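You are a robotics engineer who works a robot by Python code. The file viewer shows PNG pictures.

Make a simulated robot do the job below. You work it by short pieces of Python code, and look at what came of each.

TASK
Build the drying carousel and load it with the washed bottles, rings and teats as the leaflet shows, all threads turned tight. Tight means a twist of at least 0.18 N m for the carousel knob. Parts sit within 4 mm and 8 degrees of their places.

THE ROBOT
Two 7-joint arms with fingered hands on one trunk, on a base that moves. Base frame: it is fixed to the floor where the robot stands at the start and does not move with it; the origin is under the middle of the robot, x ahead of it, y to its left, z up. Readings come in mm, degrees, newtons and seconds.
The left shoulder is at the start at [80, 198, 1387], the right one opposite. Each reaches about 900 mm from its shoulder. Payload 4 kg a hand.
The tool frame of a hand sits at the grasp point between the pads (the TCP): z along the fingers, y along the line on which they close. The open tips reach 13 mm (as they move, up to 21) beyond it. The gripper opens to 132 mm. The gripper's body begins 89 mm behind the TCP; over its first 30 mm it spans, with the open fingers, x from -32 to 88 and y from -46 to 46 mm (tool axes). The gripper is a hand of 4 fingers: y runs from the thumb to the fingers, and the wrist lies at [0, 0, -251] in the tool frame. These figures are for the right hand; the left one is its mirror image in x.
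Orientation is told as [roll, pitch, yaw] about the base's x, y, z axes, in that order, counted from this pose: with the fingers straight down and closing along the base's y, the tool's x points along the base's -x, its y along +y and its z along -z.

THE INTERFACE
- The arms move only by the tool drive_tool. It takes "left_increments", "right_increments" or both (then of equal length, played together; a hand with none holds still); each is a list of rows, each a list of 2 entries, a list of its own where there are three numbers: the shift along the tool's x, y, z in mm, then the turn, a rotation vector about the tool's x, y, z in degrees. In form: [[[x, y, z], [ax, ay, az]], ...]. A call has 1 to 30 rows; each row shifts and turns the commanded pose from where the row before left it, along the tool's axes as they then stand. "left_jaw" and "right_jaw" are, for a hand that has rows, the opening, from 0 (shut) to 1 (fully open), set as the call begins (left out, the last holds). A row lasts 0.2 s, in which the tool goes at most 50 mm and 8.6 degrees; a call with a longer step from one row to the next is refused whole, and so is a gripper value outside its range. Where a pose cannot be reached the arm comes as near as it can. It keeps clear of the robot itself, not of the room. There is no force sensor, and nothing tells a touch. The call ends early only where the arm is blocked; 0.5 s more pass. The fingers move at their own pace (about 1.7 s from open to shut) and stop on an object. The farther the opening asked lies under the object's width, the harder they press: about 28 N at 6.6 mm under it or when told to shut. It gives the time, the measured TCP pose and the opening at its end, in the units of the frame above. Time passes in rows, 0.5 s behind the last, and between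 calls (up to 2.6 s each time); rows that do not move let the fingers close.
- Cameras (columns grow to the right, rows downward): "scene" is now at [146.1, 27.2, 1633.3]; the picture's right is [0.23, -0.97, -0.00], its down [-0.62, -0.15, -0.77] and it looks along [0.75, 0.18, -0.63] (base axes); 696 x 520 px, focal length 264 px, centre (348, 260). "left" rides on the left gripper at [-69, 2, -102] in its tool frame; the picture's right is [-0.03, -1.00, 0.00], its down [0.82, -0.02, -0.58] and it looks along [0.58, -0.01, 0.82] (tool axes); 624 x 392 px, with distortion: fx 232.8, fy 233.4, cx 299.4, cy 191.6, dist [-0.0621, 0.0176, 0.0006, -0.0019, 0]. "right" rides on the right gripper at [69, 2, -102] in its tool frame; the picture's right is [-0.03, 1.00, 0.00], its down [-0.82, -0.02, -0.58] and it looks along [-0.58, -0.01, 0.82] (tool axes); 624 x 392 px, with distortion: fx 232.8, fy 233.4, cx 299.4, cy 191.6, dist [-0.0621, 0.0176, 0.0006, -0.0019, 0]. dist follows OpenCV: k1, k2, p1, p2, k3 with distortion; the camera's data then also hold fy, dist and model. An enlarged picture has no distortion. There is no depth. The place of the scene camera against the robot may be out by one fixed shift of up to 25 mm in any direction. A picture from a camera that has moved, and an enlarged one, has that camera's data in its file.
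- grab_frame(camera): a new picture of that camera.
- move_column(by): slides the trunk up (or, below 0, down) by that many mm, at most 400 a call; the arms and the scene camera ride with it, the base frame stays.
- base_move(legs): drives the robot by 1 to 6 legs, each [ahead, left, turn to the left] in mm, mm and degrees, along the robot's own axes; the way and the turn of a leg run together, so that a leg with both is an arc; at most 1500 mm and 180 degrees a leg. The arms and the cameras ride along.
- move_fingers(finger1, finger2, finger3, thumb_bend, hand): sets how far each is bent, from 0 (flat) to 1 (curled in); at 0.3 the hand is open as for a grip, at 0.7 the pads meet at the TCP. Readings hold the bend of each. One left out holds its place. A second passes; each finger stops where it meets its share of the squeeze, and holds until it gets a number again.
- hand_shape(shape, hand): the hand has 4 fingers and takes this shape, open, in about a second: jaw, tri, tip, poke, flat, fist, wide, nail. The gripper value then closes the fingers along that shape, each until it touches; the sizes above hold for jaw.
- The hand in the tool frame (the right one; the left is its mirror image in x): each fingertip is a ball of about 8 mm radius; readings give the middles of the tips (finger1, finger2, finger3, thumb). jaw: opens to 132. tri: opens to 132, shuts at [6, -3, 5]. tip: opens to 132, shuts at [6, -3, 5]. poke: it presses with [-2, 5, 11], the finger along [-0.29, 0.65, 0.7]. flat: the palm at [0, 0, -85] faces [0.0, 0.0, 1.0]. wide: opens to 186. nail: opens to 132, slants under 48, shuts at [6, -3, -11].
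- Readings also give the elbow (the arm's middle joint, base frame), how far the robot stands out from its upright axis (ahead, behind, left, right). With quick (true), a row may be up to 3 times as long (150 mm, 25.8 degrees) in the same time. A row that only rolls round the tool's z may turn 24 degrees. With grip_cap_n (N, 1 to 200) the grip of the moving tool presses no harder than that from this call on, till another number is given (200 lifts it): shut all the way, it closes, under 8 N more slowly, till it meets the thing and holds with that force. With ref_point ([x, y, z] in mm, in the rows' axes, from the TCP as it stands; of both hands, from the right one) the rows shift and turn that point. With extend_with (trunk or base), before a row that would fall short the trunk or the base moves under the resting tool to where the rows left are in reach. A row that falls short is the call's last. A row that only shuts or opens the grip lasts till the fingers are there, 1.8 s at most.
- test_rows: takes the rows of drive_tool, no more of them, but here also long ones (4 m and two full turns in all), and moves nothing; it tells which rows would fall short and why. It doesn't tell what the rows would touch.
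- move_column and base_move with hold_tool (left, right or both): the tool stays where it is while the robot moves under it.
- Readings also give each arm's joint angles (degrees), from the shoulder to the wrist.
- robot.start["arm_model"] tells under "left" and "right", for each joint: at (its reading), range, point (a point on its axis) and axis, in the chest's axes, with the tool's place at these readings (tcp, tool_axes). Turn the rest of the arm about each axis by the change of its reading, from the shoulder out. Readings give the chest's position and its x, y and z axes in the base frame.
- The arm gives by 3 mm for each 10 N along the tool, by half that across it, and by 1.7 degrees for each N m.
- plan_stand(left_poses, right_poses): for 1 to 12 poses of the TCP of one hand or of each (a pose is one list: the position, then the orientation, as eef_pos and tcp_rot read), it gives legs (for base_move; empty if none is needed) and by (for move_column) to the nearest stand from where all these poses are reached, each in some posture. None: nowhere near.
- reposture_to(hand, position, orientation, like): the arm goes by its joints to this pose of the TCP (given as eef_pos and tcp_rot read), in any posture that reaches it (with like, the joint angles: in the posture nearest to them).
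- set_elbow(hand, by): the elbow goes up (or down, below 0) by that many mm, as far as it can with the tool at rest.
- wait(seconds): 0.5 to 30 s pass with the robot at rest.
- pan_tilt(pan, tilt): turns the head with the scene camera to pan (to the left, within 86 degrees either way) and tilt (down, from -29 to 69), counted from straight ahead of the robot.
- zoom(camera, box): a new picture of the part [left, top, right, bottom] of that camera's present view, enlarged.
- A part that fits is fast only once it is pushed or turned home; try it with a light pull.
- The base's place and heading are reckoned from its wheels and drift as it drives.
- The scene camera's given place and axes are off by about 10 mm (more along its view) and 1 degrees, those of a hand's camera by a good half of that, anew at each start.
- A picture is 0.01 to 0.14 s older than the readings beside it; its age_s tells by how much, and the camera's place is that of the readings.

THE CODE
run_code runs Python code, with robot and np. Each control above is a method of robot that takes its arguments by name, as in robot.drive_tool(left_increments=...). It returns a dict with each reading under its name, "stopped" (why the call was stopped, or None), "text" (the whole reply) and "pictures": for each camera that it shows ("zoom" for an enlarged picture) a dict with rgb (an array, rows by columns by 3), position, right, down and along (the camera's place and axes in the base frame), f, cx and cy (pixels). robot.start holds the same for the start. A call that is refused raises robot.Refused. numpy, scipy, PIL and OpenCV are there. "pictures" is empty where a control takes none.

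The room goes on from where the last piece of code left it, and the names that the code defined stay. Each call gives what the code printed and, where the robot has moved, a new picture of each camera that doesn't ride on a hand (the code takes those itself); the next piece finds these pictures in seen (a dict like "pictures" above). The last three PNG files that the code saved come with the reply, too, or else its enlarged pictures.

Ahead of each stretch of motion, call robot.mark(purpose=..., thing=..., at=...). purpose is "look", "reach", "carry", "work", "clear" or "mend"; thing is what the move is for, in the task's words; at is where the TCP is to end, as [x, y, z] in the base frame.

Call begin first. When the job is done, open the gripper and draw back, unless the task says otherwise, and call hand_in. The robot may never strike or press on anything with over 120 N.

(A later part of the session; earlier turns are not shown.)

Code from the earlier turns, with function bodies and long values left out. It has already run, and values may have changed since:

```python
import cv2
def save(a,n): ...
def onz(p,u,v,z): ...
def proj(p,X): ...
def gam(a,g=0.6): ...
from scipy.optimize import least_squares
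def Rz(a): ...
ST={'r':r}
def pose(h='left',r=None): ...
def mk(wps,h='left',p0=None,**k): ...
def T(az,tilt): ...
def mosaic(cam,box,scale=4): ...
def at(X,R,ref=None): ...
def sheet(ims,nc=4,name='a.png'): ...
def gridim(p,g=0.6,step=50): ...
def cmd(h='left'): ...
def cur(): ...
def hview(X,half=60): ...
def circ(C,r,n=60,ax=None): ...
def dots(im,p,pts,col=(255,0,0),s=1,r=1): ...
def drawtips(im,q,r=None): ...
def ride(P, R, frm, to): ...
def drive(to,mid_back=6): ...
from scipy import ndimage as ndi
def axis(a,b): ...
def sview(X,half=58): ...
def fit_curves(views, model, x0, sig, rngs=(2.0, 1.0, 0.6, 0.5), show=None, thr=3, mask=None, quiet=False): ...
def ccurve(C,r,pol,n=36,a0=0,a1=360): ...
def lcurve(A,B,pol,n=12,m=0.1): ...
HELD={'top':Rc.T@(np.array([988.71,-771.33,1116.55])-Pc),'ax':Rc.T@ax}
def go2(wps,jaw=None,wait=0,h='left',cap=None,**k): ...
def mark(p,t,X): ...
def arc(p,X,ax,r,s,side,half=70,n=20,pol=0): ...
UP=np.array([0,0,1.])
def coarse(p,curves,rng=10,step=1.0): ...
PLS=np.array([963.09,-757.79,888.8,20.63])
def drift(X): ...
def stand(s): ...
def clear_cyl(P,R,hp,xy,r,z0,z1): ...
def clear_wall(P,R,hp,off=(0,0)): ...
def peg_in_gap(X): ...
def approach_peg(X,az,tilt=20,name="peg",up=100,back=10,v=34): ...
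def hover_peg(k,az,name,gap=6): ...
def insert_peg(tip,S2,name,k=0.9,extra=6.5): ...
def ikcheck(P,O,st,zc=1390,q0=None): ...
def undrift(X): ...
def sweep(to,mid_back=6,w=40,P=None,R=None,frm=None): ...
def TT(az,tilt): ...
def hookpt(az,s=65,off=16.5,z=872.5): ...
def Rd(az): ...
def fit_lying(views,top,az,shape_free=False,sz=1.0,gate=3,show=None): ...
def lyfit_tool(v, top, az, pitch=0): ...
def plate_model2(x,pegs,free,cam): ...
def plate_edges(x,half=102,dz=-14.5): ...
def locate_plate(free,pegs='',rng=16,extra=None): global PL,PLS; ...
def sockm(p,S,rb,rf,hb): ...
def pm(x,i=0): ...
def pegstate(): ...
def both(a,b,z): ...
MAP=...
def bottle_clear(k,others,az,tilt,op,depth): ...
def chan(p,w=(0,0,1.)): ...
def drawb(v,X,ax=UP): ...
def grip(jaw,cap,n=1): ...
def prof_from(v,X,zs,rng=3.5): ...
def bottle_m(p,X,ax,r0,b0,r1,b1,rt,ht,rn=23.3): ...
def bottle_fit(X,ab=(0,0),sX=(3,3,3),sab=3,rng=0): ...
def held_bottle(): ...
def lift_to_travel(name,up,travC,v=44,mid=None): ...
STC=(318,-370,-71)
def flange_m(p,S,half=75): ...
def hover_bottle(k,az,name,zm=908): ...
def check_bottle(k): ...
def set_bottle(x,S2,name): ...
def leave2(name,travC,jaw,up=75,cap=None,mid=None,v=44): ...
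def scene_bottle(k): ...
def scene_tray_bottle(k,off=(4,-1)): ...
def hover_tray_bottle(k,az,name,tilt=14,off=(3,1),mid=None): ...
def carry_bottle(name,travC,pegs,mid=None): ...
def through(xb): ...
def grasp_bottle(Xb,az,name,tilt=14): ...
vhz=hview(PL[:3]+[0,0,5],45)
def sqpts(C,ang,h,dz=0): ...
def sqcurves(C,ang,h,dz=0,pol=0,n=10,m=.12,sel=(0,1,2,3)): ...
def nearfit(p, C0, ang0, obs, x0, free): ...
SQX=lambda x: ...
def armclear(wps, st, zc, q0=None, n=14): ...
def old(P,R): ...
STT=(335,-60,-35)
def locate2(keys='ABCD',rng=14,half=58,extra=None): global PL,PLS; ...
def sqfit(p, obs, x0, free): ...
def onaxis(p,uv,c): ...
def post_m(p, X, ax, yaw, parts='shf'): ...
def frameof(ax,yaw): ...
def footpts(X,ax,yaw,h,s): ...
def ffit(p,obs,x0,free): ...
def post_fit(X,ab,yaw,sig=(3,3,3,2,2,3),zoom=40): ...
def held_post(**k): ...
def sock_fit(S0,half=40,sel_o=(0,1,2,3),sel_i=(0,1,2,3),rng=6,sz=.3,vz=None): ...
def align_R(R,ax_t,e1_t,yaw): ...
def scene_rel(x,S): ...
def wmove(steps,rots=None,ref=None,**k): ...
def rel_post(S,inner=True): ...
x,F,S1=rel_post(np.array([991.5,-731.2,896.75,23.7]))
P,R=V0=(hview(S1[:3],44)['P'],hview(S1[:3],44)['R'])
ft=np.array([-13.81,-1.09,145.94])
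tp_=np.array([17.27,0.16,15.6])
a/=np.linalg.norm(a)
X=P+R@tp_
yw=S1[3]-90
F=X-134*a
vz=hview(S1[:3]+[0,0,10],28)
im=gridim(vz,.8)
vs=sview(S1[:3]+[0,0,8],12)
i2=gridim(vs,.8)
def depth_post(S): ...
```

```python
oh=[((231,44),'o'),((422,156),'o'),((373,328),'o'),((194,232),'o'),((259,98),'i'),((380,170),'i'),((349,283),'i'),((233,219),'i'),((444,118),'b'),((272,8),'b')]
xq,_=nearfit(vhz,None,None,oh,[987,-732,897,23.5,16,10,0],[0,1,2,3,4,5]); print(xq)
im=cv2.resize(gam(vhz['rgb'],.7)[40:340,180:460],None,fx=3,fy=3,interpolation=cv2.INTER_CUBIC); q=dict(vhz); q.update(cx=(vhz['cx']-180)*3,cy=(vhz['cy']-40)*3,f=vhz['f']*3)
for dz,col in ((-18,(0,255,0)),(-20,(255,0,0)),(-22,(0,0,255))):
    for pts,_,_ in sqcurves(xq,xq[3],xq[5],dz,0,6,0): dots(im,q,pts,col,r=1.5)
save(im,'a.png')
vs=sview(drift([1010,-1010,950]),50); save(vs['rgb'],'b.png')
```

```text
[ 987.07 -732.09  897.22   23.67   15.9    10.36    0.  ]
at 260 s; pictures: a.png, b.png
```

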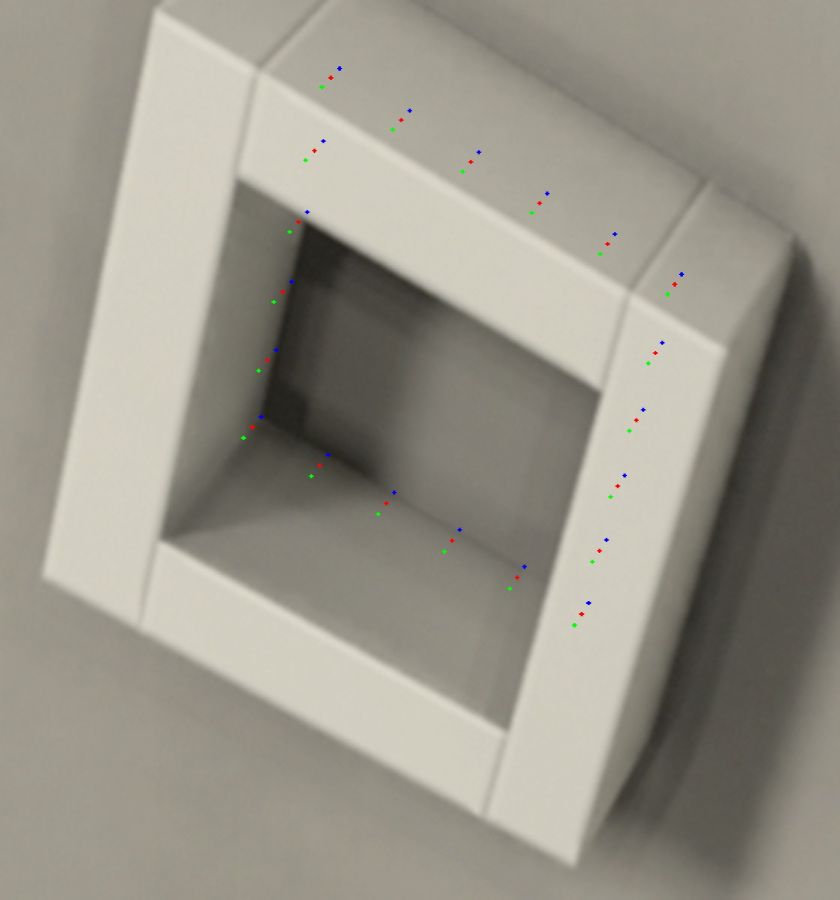

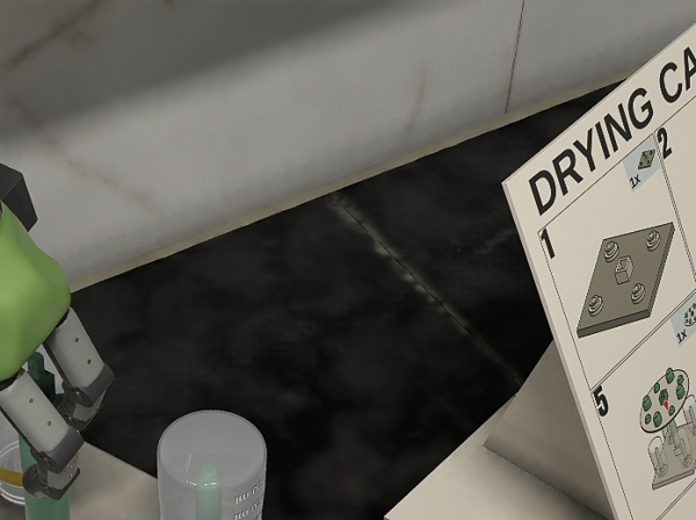

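```python
save(mosaic('scene',[392,160,474,288],9)['rgb'],'a.png')
vz=hview(S1[:3]+[0,0,0],24); save(gridim(vz,.8),'b.png')
```

```text
at 260 s; pictures: a.png, b.png
```

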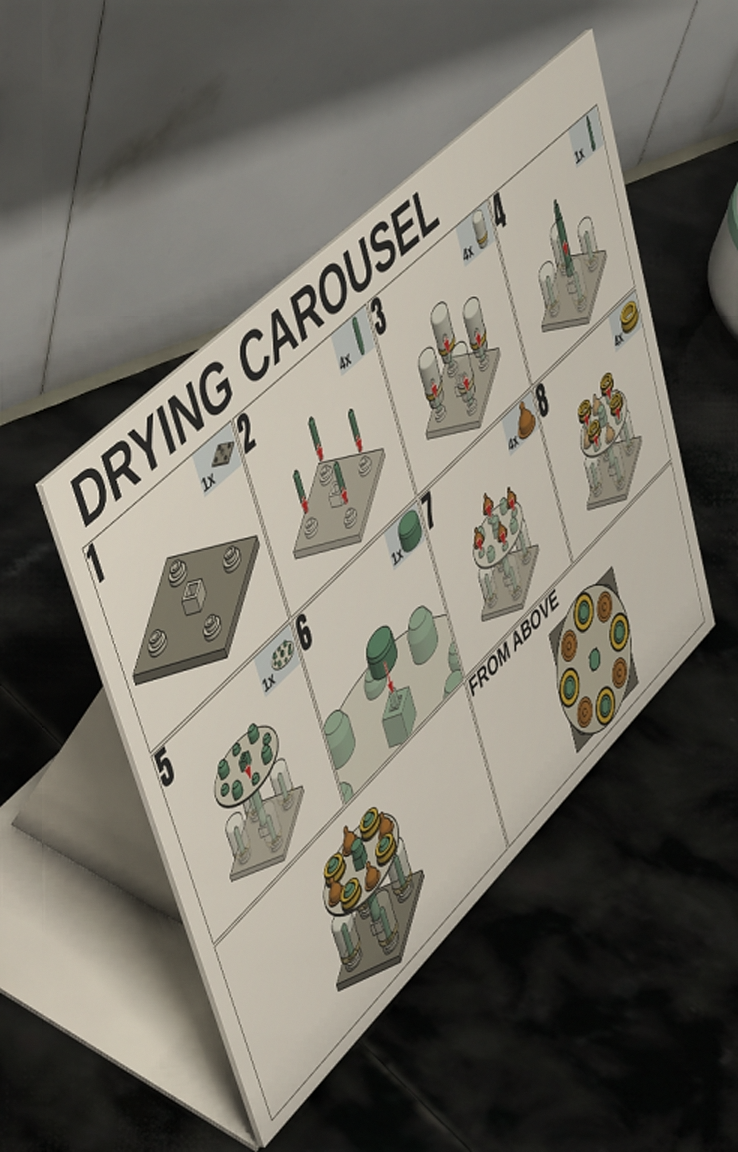

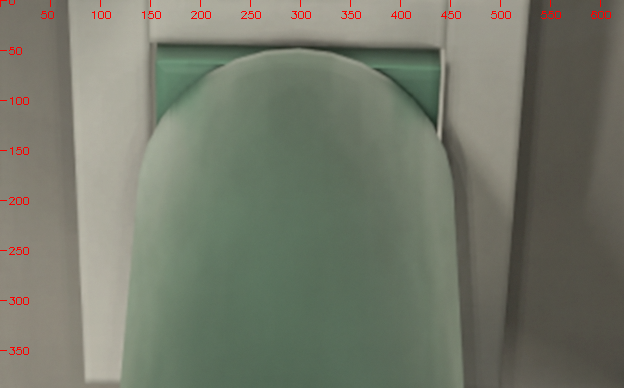

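```python
wmove([[0,0,-2],[0,0,-2]]); depth_post(S1)
vz=hview(S1[:3]+[0,0,0],24); save(gridim(vz,.8),'b.png')
```

```text
t 260.5 pos [983.8, -712.7, 1020.2] rot [0.1, 14.4, 113.1] w 40.0 q [33.7, 24.8, 20.8, 68.8, 142.2, 128.3, 13.7] elb [719.1, -494.2, 1173.8] base [321.4, -372.3, -67.7] chestz 1414.6
shoulder [ 991.09 -731.73 1011.45] foot depth 19.32621194544174 cmd-meas [  0.48   0.43 -11.  ] [[-18.2, 27.1, 5.2], [17.7, 13.0, 6.2], [17.6, -11.8, 5.3], [-18.7, -27.9, 5.6]]
at 261 s; pictures: scene, a.png, b.png
```

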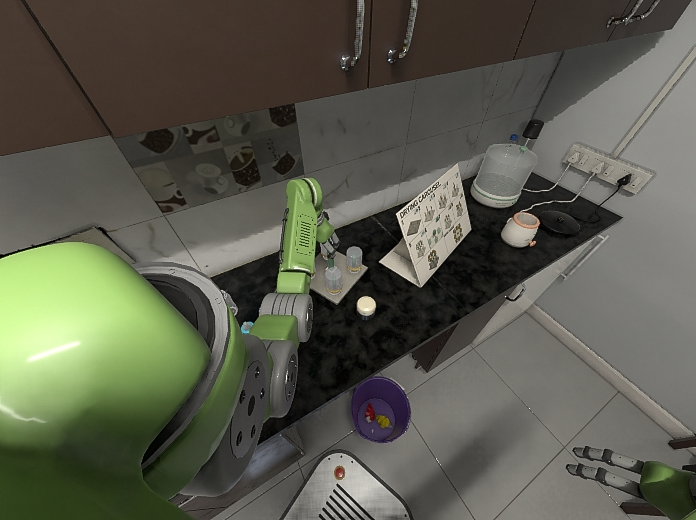

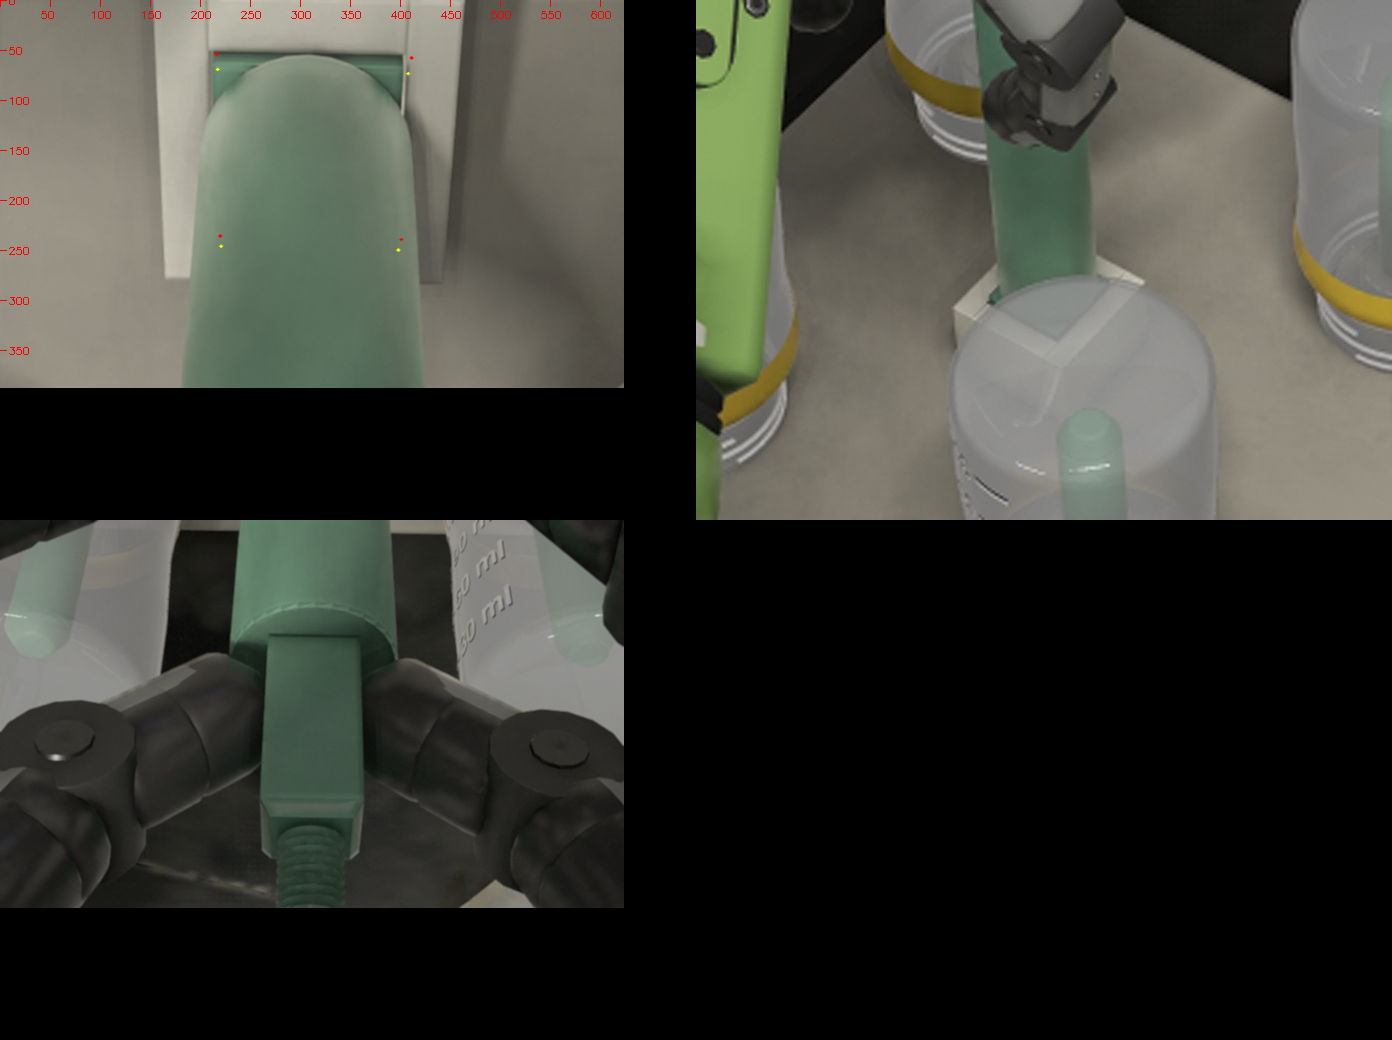

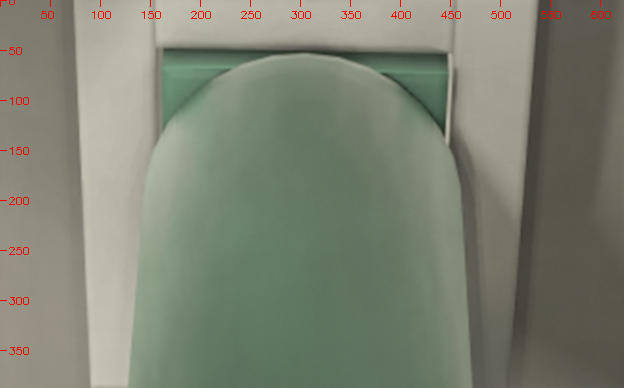

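```python
wmove([[0,0,6],[0,0,5],[0,0,3]]); depth_post(S1)
vz=hview(S1[:3]+[0,0,0],24); save(gridim(vz,.8),'b.png')
```

```text
t 261.6 pos [984.6, -712.5, 1021.5] rot [0.5, 13.3, 113.4] w 40.0 q [33.5, 25.1, 21.5, 68.2, 140.7, 130.3, 12.6] elb [720.4, -495.4, 1172.8] base [321.4, -372.3, -67.7] chestz 1414.1
shoulder [ 991.38 -731.68 1012.09] foot depth 18.684619909515504 cmd-meas [0.21 0.15 1.56] [[-18.2, 27.1, 5.2], [17.7, 13.0, 6.2], [17.8, -11.6, 6.1], [-18.7, -27.9, 5.6]]
at 262 s; pictures: scene, a.png, b.png
```

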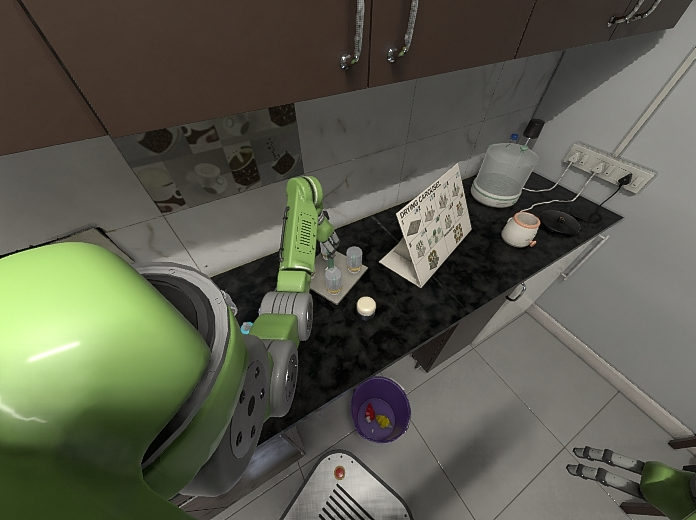

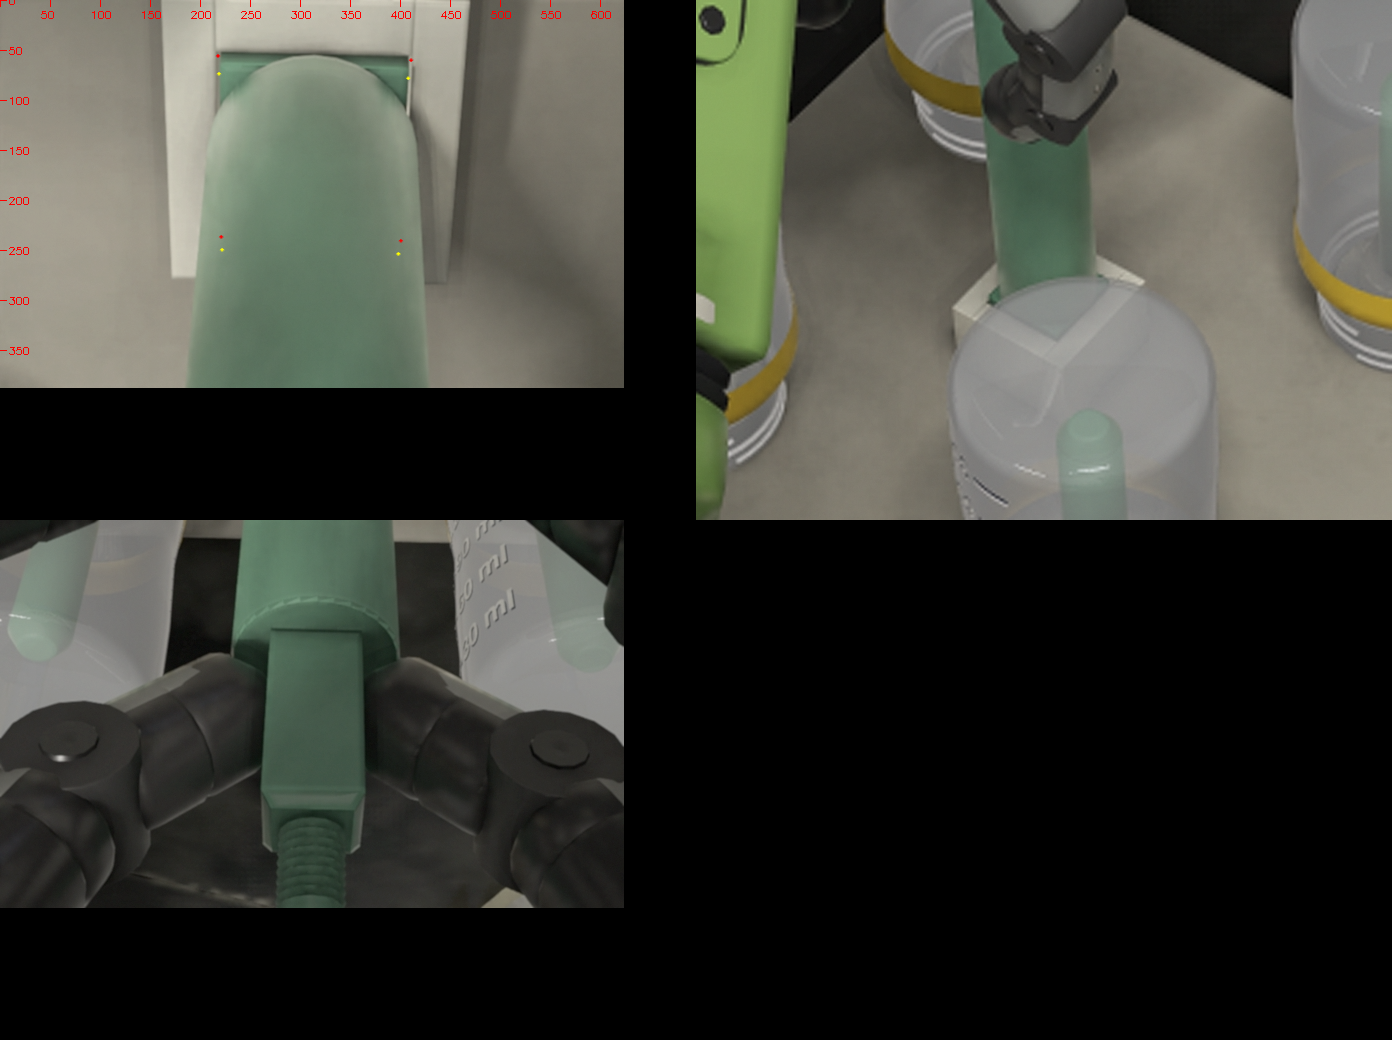

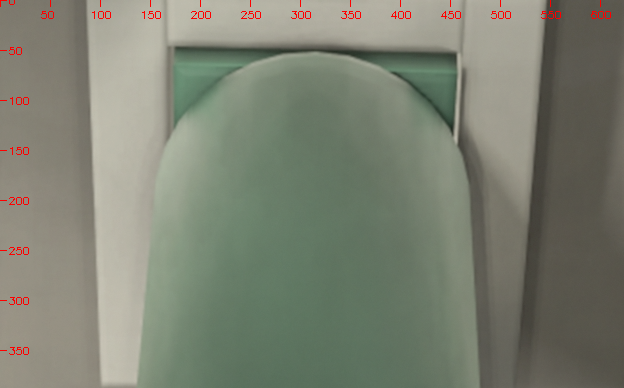

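```python
SPOST=S1.copy(); print('socket (hand frame)',SPOST,'PLS',PLS)
tp=ride(np.array([1040,0,1105.]),T(30,0),STC,STT); print(tp[0])
leave2("post",tp,0.30,up=55,v=40)
im=locate2('BCD',rng=4); Xs=np.r_[SPOST[:2],1010.5]
h1=hview(Xs+[0,0,10],45); h2=hview(Xs-[0,0,60],160); s1=sview(Xs+[0,0,10],18)
sheet([im,gridim(s1,.8),gridim(h1,.8),gridim(h2,.8)],2)
```

```text
socket (hand frame) [ 991.51 -731.01  896.78   23.87] PLS [ 990.46 -729.32  888.8    23.74]
[ 923.62 -735.85 1105.  ]
rows 14 err [-0.46  0.38 -0.4 ] [ 0.1  -0.01 -0.1 ]
t 264.9 pos [952.3, -700.7, 1104.6] rot [-0.1, 0.0, 173.9] w 40.2 q [29.2, 24.7, 44.7, 49.1, 104.5, 165.2, 46.7] elb [726.2, -520.8, 1242.2] base [321.4, -372.3, -67.7] chestz 1422.2
coarse [ 0. -1.  0.] 4.727389851336618
curves [ 988.1  -729.75  888.8    23.38] sd [0.12 0.11 0.05 0.08] n 400 med 0.85
PLS [ 990.2  -729.45  888.8    23.88]
at 265 s; pictures: scene, a.png
```

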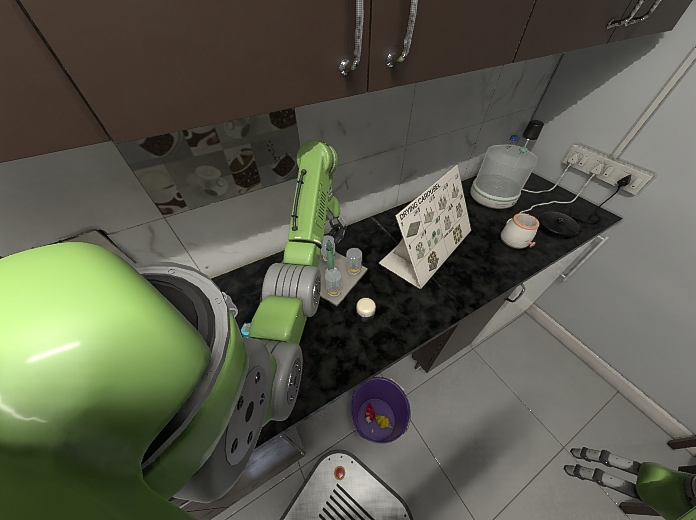

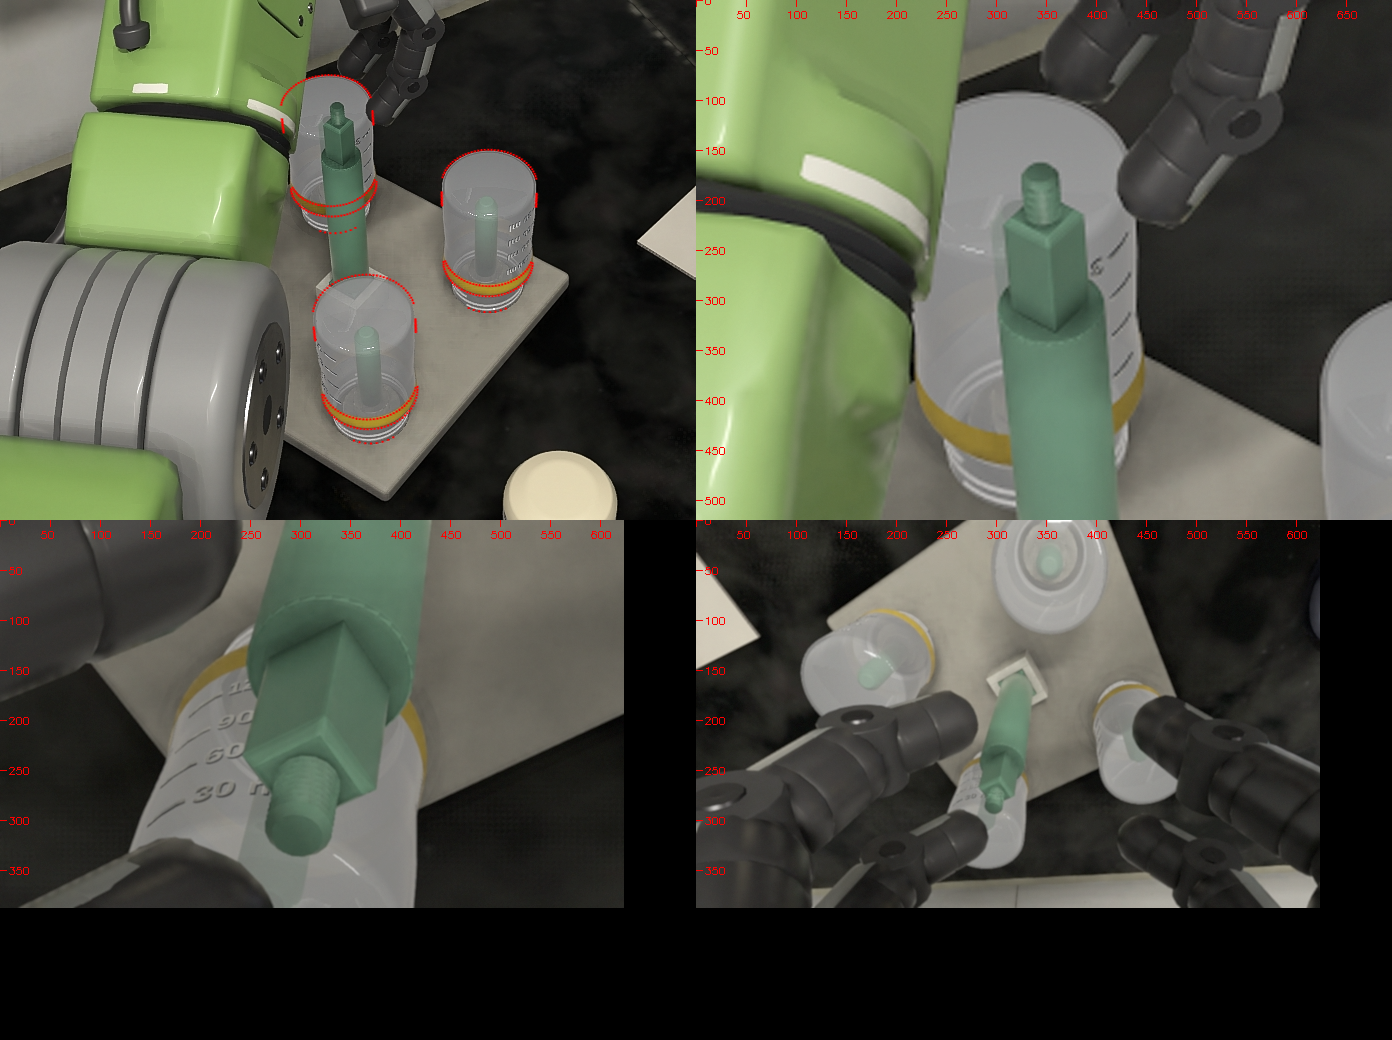

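```python
xh,e=sqfit(h1,[((270,141),0),((343,101),0),((390,170),0),((243,231),1),((320,203),1),((376,268),1)],[*SPOST[:2],23.8,5.9,1010.5,5.9,1037],[0,1,2,6]); print('hand',xh,e)
xs_,e=sqfit(s1,[((314,303),0),((359,329),0),((388,289),0),((308,228),1),((353,248),1),((387,213),1)],[*SPOST[:2],23.8,5.9,1010.5,5.9,1037],[0,1,2,6]); print('scene',xs_,e, 'minus PLS',xs_[:2]-PLS[:2])
print('stud top',onaxis(h1,(300,305),xh),onaxis(s1,(344,178),xs_))
Sq,im,vz=sock_fit(SPOST,50,sel_i=(),rng=4); print(Sq); save(im,'a.png')
print(sweep(stand(STT)))
```

```text
hand [ 990.98 -729.83   23.9     5.9  1010.5     5.9  1035.77] 1.98
scene [ 990.21 -730.56   26.78    5.9  1010.5     5.9  1033.89] 1.35 minus PLS [ 0.01 -1.12]
stud top [ 991.03 -729.67 1047.28] [ 990.04 -730.91 1046.38]
curves [ 990.16 -729.81  896.8    23.99] sd [0.12 0.09 0.29 0.39] n 45 med 0.05
[ 990.16 -729.81  896.8    23.99]
[(956, -647, 'wall', 195, 'cab', 45), (982, -557, 'wall', 175, 'cab', 45), (1000, -465, 'wall', 160, 'cab', 48), (1012, -372, 'wall', 153, 'cab', 54), (1031, -279, 'wall', 137, 'cab', 49), (1042, -185, 'wall', 129, 'cab', 46), (1046, -90, 'wall', 128, 'cab', 46), (1043, 4, 'wall', 136, 'cab', 49)]
at 265 s; pictures: a.png
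```

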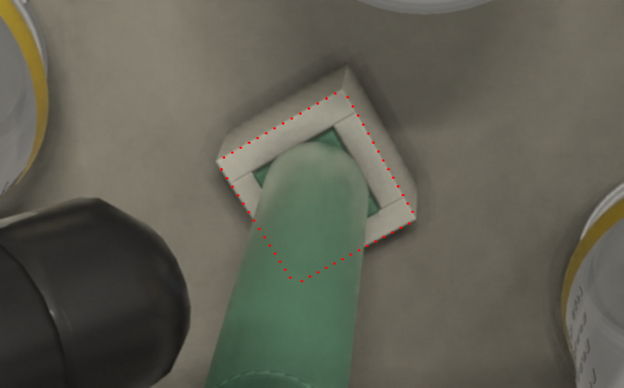

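```python
mark("reach","disc",drift([*MAP['hub'],882]))
drive(stand(STT))
Xd=drift([*MAP['hub'],880]); h1=hview(Xd,40); h2=hview(Xd,170); s1=sview(Xd,16); s2=sview(Xd,42)
sheet([gridim(h1,.8),gridim(h2,.8),gridim(s1,.8),gridim(s2,.8)],2)
```

```text
[[-134.8, 74.9, 18.23], [-95.4, 121.1, 18.23]] took 3.0
t 267.9 pos [1020.2, 47.8, 1105.3] rot [0.1, 0.0, -149.7] w 40.2 q [29.2, 24.8, 44.5, 49.1, 104.6, 165.1, 46.7] elb [731.0, 55.6, 1244.8] base [322.4, -65.8, -30.9] chestz 1421.2
at 268 s; pictures: scene, a.png
```

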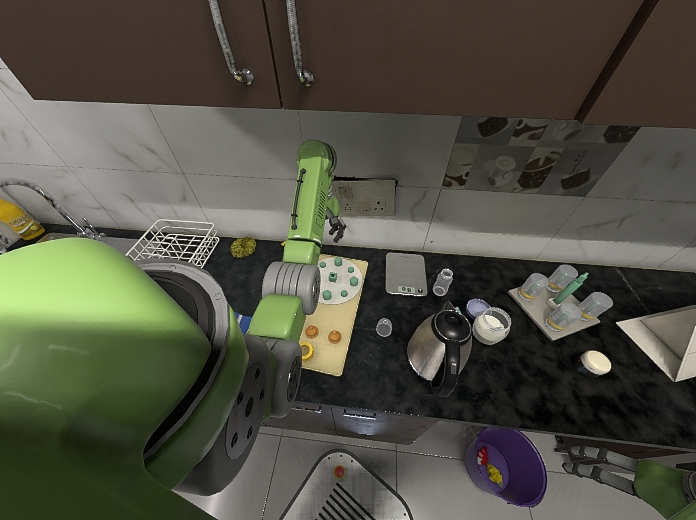

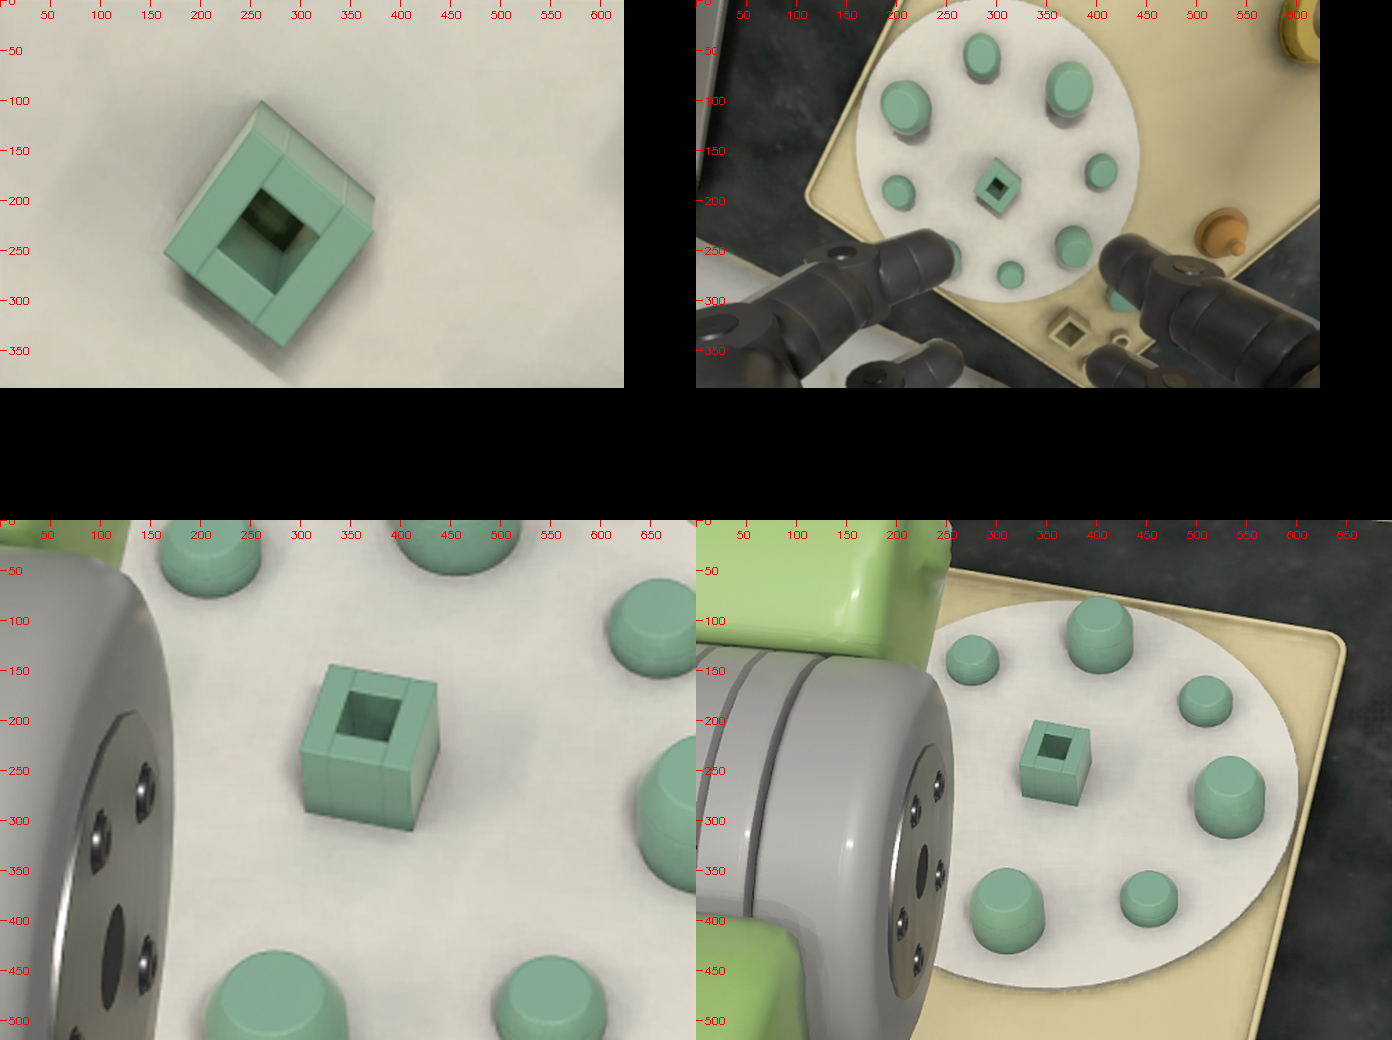

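```python
oh=[((252,127),0),((373,231),0),((283,347),0),((164,253),0),((260,187),1),((320,237),1),((276,294),1),((217,246),1),((262,101),2),((375,199),2),((178,220),2),((284,251),3)]
os_=[((330,145),0),((437,163),0),((410,248),0),((300,229),0),((349,171),1),((402,179),1),((388,221),1),((335,212),1),((305,292),2),((413,311),2),((440,229),2)]
def hubfit(p,obs,zb):
    def f(x):
        e=[]
        for uv,l in obs:
            d=proj(p,sqpts([x[0],x[1],(x[3],x[3],x[6],861)[l]],x[2],(x[4],x[5],x[4],x[5])[l]))-uv; e+=list(d[np.argmin((d**2).sum(1))])
        return np.r_[e,(x[6]-zb)*(.1 if len(obs)==12 else 30)]
    s=least_squares(f,[*Xd[:2],-8,893,13,6.3,zb]); return s.x,np.abs(s.fun).mean()
print(hubfit(h1,oh,865)); print(hubfit(s1,os_,865))
xh=hubfit(h1,oh,865)[0]
for uv in [(285,52),(374,86),(405,170),(377,245),(315,274),(203,191),(207,106)]:
    for z in (878,890): 
        X=onz(h2,*uv,z); d=X[:2]-xh[:2]; print(uv,z,round(np.hypot(*d),1),round(np.degrees(np.arctan2(d[1],d[0])),1),end=' | ')
    print()
sh=[]; print(fit_curves([h2],lambda x,i:[ccurve([x[0],x[1],865],x[2],0,120)],[*xh[:2],102.5],[3,3,4],rngs=(4,2,1),show=sh)); save(sh[0],'a.png')
```

```text
(array([1040.54,   37.87,   -7.35,  890.12,   12.93,    6.33,  867.07]), np.float64(0.4156890203062312))
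(array([1044.26,   37.49,   -8.15,  889.47,   12.93,    6.34,  865.  ]), np.float64(0.5562823580664308))
(285, 52) 878 82.8 -142.8 | (285, 52) 890 82.6 -143.5 | 
(374, 86) 878 82.1 173.1 | (374, 86) 890 81.8 173.9 | 
(405, 170) 878 79.0 129.8 | (405, 170) 890 77.3 131.8 | 
(377, 245) 878 77.6 83.7 | (377, 245) 890 73.7 85.8 | 
(315, 274) 878 74.9 38.2 | (315, 274) 890 69.4 39.2 | 
(203, 191) 878 77.3 -54.8 | (203, 191) 890 73.6 -56.9 | 
(207, 106) 878 82.6 -97.3 | (207, 106) 890 80.7 -99.3 | 
curves [1040.36   39.24  101.26] sd [0.97 0.5  0.55] n 26 med 0.85
[1040.36   39.24  101.26]
at 268 s; pictures: a.png
```

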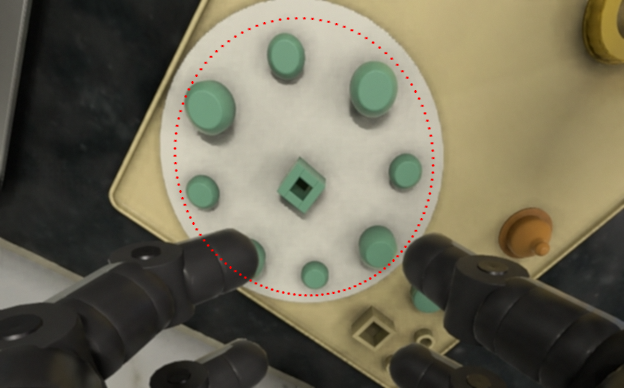

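```python
sh=[]; print(fit_curves([h2],lambda x,i:[ccurve([x[0],x[1],865],x[2],0,120)],[*xh[:2],112],[3,3,4],rngs=(3,2,1),show=sh)); 
print(fit_curves([s2],lambda x,i:[ccurve([x[0],x[1],865],x[2],0,120)],[1044.3,37.5,112],[3,3,4],rngs=(3,2,1),show=sh))
cS=np.array([1044.26,37.49]); yS=-7.8
bb=sview(np.r_[cS+Rz(yS+180)[:2,0]*80,875],12); sb=sview(np.r_[cS+Rz(yS+225)[:2,0]*80,872],12)
def prof_sil(p,X,zs):
    # radius of a green body of revolution about the vertical through X, by height
    g=p['rgb'].astype(float); m=((g[...,1]-g[...,0])>18)
    out=[]
    for z in zs:
        r=0
        for rr in np.arange(1,25,.1):
            uv=proj(p,circ([X[0],X[1],z],rr,48))-.5
            if (ndi.map_coordinates(m.astype(float),[uv[:,1],uv[:,0]],order=1)<.5).sum()>1: break
            r=rr
        out.append((z,round(r,1)))
    return out
sheet([sh[0],sh[1],gridim(bb,.9),gridim(sb,.9)],2)
```

```text
curves [1040.46   37.72  110.39] sd [0.2  0.17 0.14] n 106 med 0.42
[1040.46   37.72  110.39]
curves [1044.08   37.71  110.66] sd [0.13 0.2  0.13] n 86 med 0.35
[1044.08   37.71  110.66]
at 268 s; pictures: a.png
```

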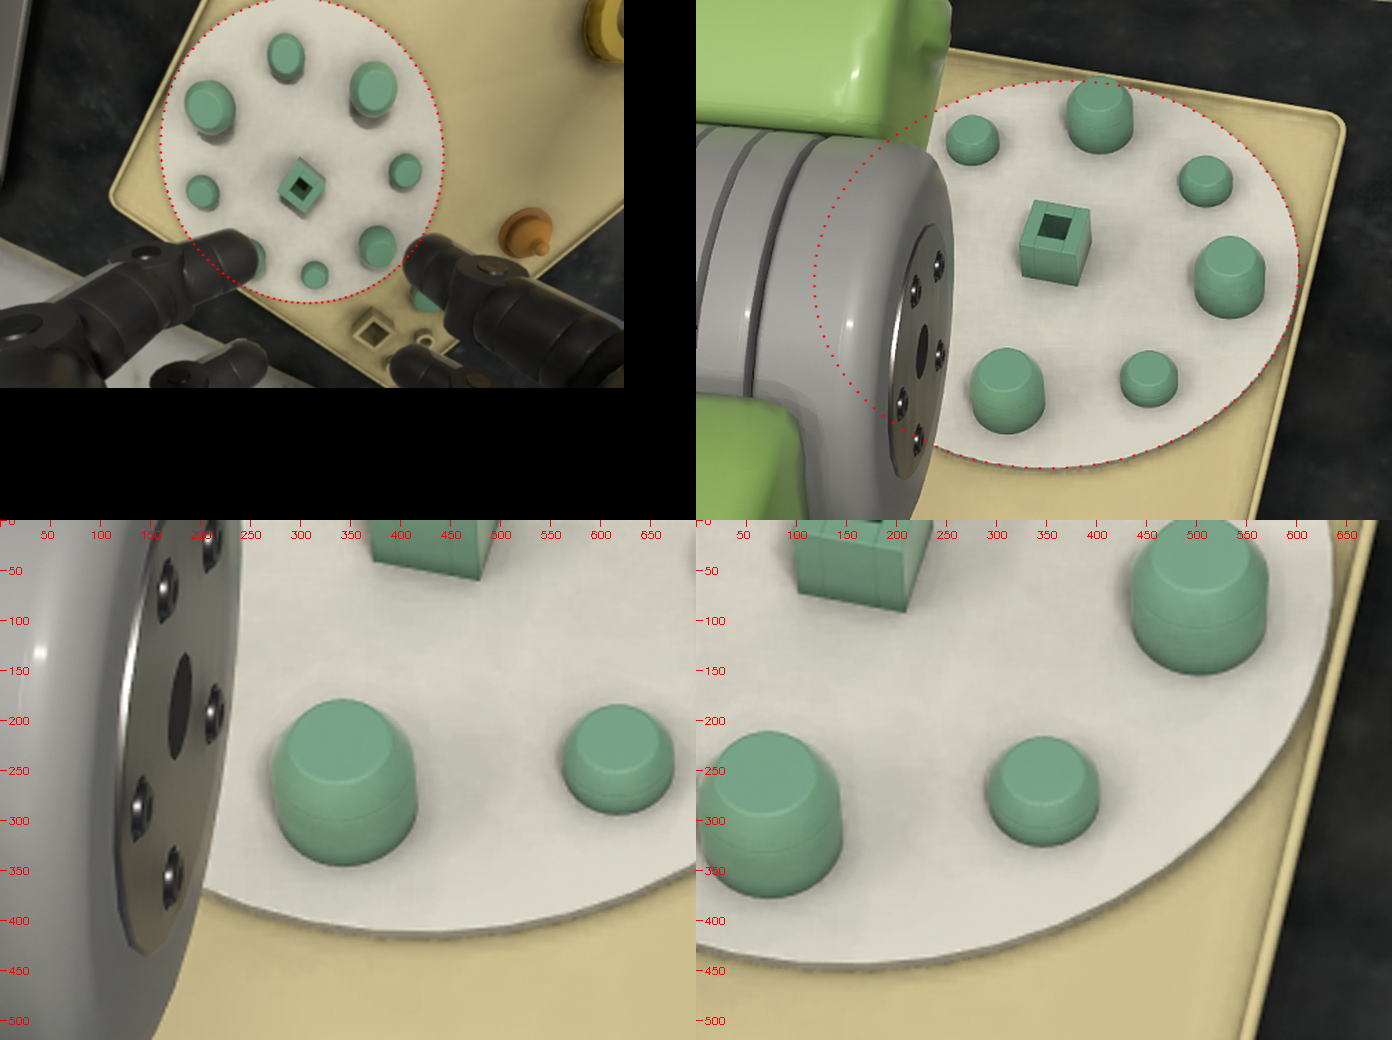

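```python
def boss_m(p,X,rb,rt,h,half=80): return [arc(p,X,UP,rb,0,-1,half,24),ccurve(X+[0,0,h],rt,0,36)]
sh=[]; res={}
for nm,p,ang,g in (('big',bb,180,(15.5,11,24)),('small',sb,225,(12,9,12))):
    X0=np.r_[cS+Rz(yS+ang)[:2,0]*80,865]
    md=lambda x,i=0:boss_m(p,np.r_[x[:2],865],*x[2:])
    d,sc=coarse(p,md(np.r_[X0[:2],g]),5,.5)
    x=fit_curves([p],md,np.r_[X0[:2]+d[:2],g],[3,3,3,3,5],rngs=(2,1.2,.8,.5),thr=.8,show=sh); d=x[:2]-cS; print(nm,np.hypot(*d),np.degrees(np.arctan2(d[1],d[0]))%360-ang)
sheet(sh,2)
```

```text
curves [964.48  49.09  15.82  11.45  25.78] sd [0.33 0.11 0.24 0.08 0.51] n 65 med 0.43
big 80.61855382575283 -8.275978286930496
curves [979.54 -10.76  12.59   9.47  11.9 ] sd [0.34 0.1  0.24 0.08 0.52] n 65 med 0.42
small 80.72280250107053 -8.29596229698737
at 268 s; pictures: a.png
```

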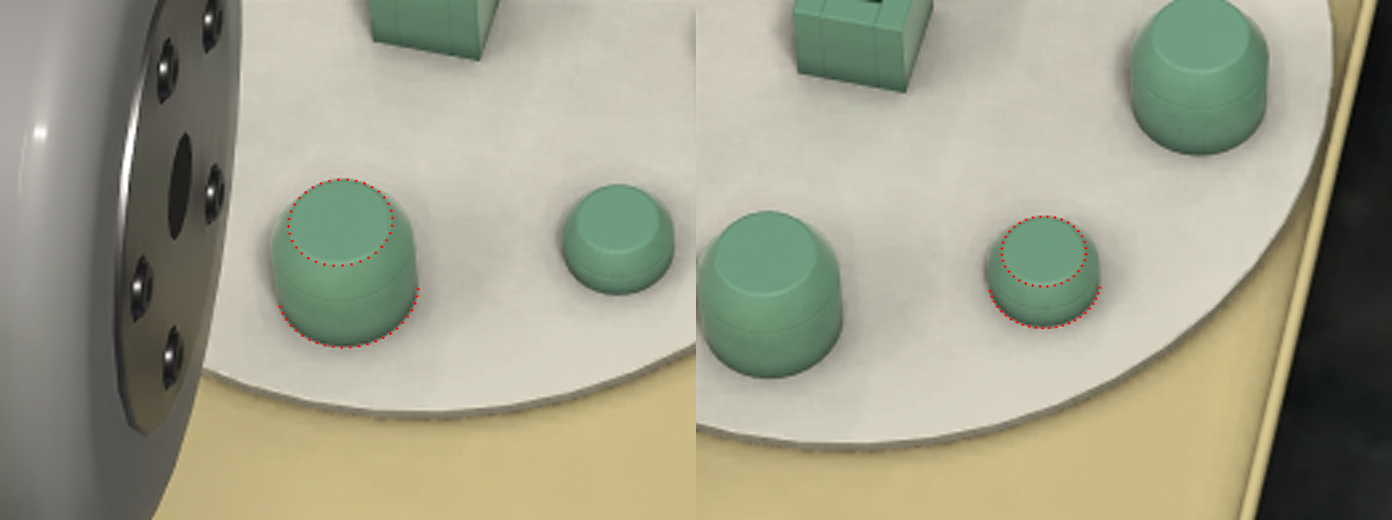

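```python
GC=np.array([.7,0,5]); cH=np.array([1040.5,37.8]); yH=-7.5
w=at([*cH,879.5],T(yH+45,0),GC); mark("reach","disc",w[0])
ws=[(w[0]+[0,0,70],w[1]),w]
t=robot.test_rows(left_increments=mk(ws,p0=(cmd(),pose()[1]),v=42,end=.12,blend=40)); print('every row is in reach' in t)
go2(ws,jaw=.28,cap=20,v=42,end=.12,blend=40)
HT=25.0
def hub_m(p,X,ax,yaw):
    F=frameof(ax,yaw); o=[]
    for h in (12.93,6.33):
        c=X+np.array([[a*h,b*h,0] for a,b in ((1,1),(1,-1),(-1,-1),(-1,1))])@F.T
        o+=[lcurve(c[i],c[(i+1)%4],0,12,.1) for i in range(4)]
    return o
def disc_m(p,X,ax,yaw,rim=True):
    F=frameof(ax,yaw); o=[]; t=np.radians(np.arange(0,360,15.))[:,None]
    cc=lambda C,r,t=t:(C+r*(np.cos(t)*F[:,0]+np.sin(t)*F[:,1]),-np.sin(t)*F[:,0]+np.cos(t)*F[:,1],0)
    for k in range(8):
        C=X+F@(Rz(45*k)@[80.6,0,0])-ax*HT; o.append(cc(C+ax*25.8,11.45) if k%2==0 else cc(C+ax*11.9,9.47))
    if rim: o.append(cc(X-ax*HT,110.4,np.radians(np.arange(0,360,3.))[:,None]))
    return o
def green_mask(p):
    g=p['rgb'].astype(float); return cv2.erode((g.mean(-1)>62).astype(np.uint8),np.ones((7,7),np.uint8))>0
def disc_fit(X,ab,yaw,sig=(3,3,3,2,2,3),rng=0):
    V=[hview(X,55),hview(X,310)]; sh=[]; M=[green_mask(v) for v in V]
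    md=lambda x,i:(hub_m if i==0 else disc_m)(V[i],x[:3],axis(*x[3:5]),x[5])
    x0=np.r_[X,ab,yaw]
    if rng: d,sc=coarse(V[0],md(x0,0),rng,.4); x0[:3]+=d
    mask=lambda i,uv:M[i][np.clip(uv[:,1].astype(int),0,M[i].shape[0]-1),np.clip(uv[:,0].astype(int),0,M[i].shape[1]-1)]
    x=fit_curves(V,md,x0,sig,rngs=(1.5,1,.6,.4),thr=1.2,show=sh,mask=mask)
    P,R=V[0]['P'],V[0]['R']; a=axis(*x[3:5]); HELD.update(tip=R.T@(x[:3]-P),ax=R.T@a,e1=R.T@frameof(a,x[5])[:,0]); print('hub top in tool',HELD['tip'],HELD['ax'],HELD['e1']); return x,[gam(s,.8) for s in sh],V
def held_disc(**k):
    P,R=cur(); a=R@HELD['ax']; e1=R@HELD['e1']; return disc_fit(P+R@HELD['tip'],np.degrees(np.arctan(a[:2]/a[2])),np.degrees(np.arctan2(e1[1],e1[0])),**k)
x,sh,V=disc_fit(np.r_[cH,889.7],(0,0),yH,rng=4); drawtips(sh[0],V[0]); sheet(sh,2); print(cmd()-cur()[0])
```

```text
True
rows 8 err [ 2.06  2.03 -1.9 ] [ 0.32  0.24 -0.3 ]
t 270.5 pos [1042.0, 39.4, 882.6] rot [-0.4, 0.0, -142.8] w 37.1 q [28.4, 40.4, 1.4, 44.5, 146.9, 104.4, 97.0] elb [736.8, 52.9, 1189.4] base [322.4, -66.1, -31.0] chestz 1420.3
curves [1043.03   39.    891.3     0.17    0.07   -7.75] sd [0.11 0.09 0.11 0.12 0.1  0.12] n 193 med 0.46
hub top in tool [ 1.78  0.72 -8.48] [ 0.   -0.01 -1.  ] [ 0.71  0.71 -0.  ]
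[-1.33 -1.27  1.09]
at 271 s; pictures: scene, a.png
```

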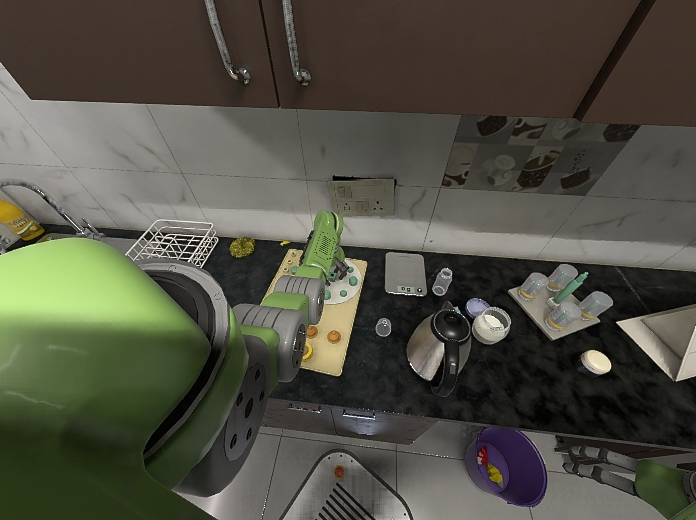

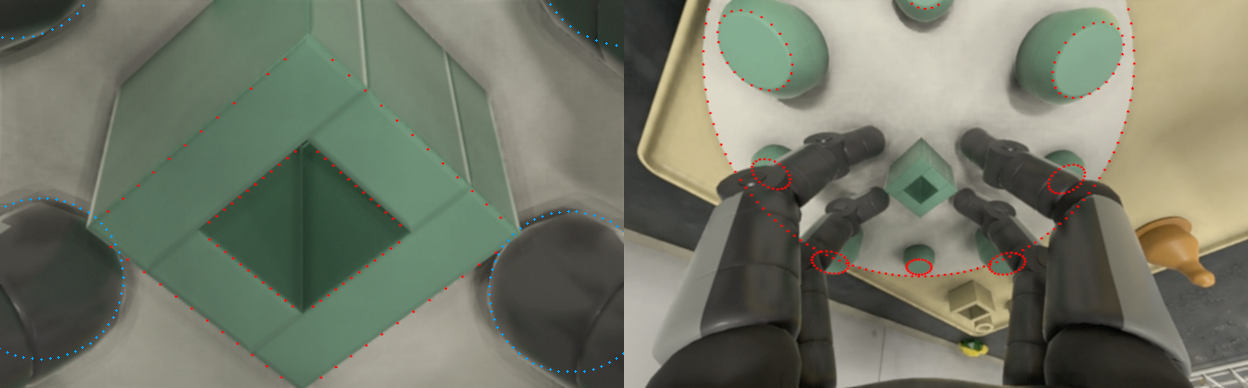

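```python
grip(0.0,22); x,sh,V=held_disc(); drawtips(sh[0],V[0]); sheet(sh,2); print(cmd()-cur()[0],ST['r']['left_bend'])
```

```text
grip 272.4 0.0 [[-17.7, 10.9, 5.4], [18.6, 9.7, 4.8], [18.2, -8.1, 5.9], [-19.0, -6.8, 5.0]]
curves [1042.91   38.9   891.13    0.19    0.14   -7.78] sd [0.11 0.11 0.11 0.11 0.11 0.11] n 187 med 0.5
hub top in tool [ 1.54  0.92 -8.08] [ 0.01 -0.01 -1.  ] [ 0.71  0.71 -0.  ]
[-1.62 -1.09  1.11] [0.69, 0.69, 0.7, 0.7]
at 272 s; pictures: scene, a.png
```

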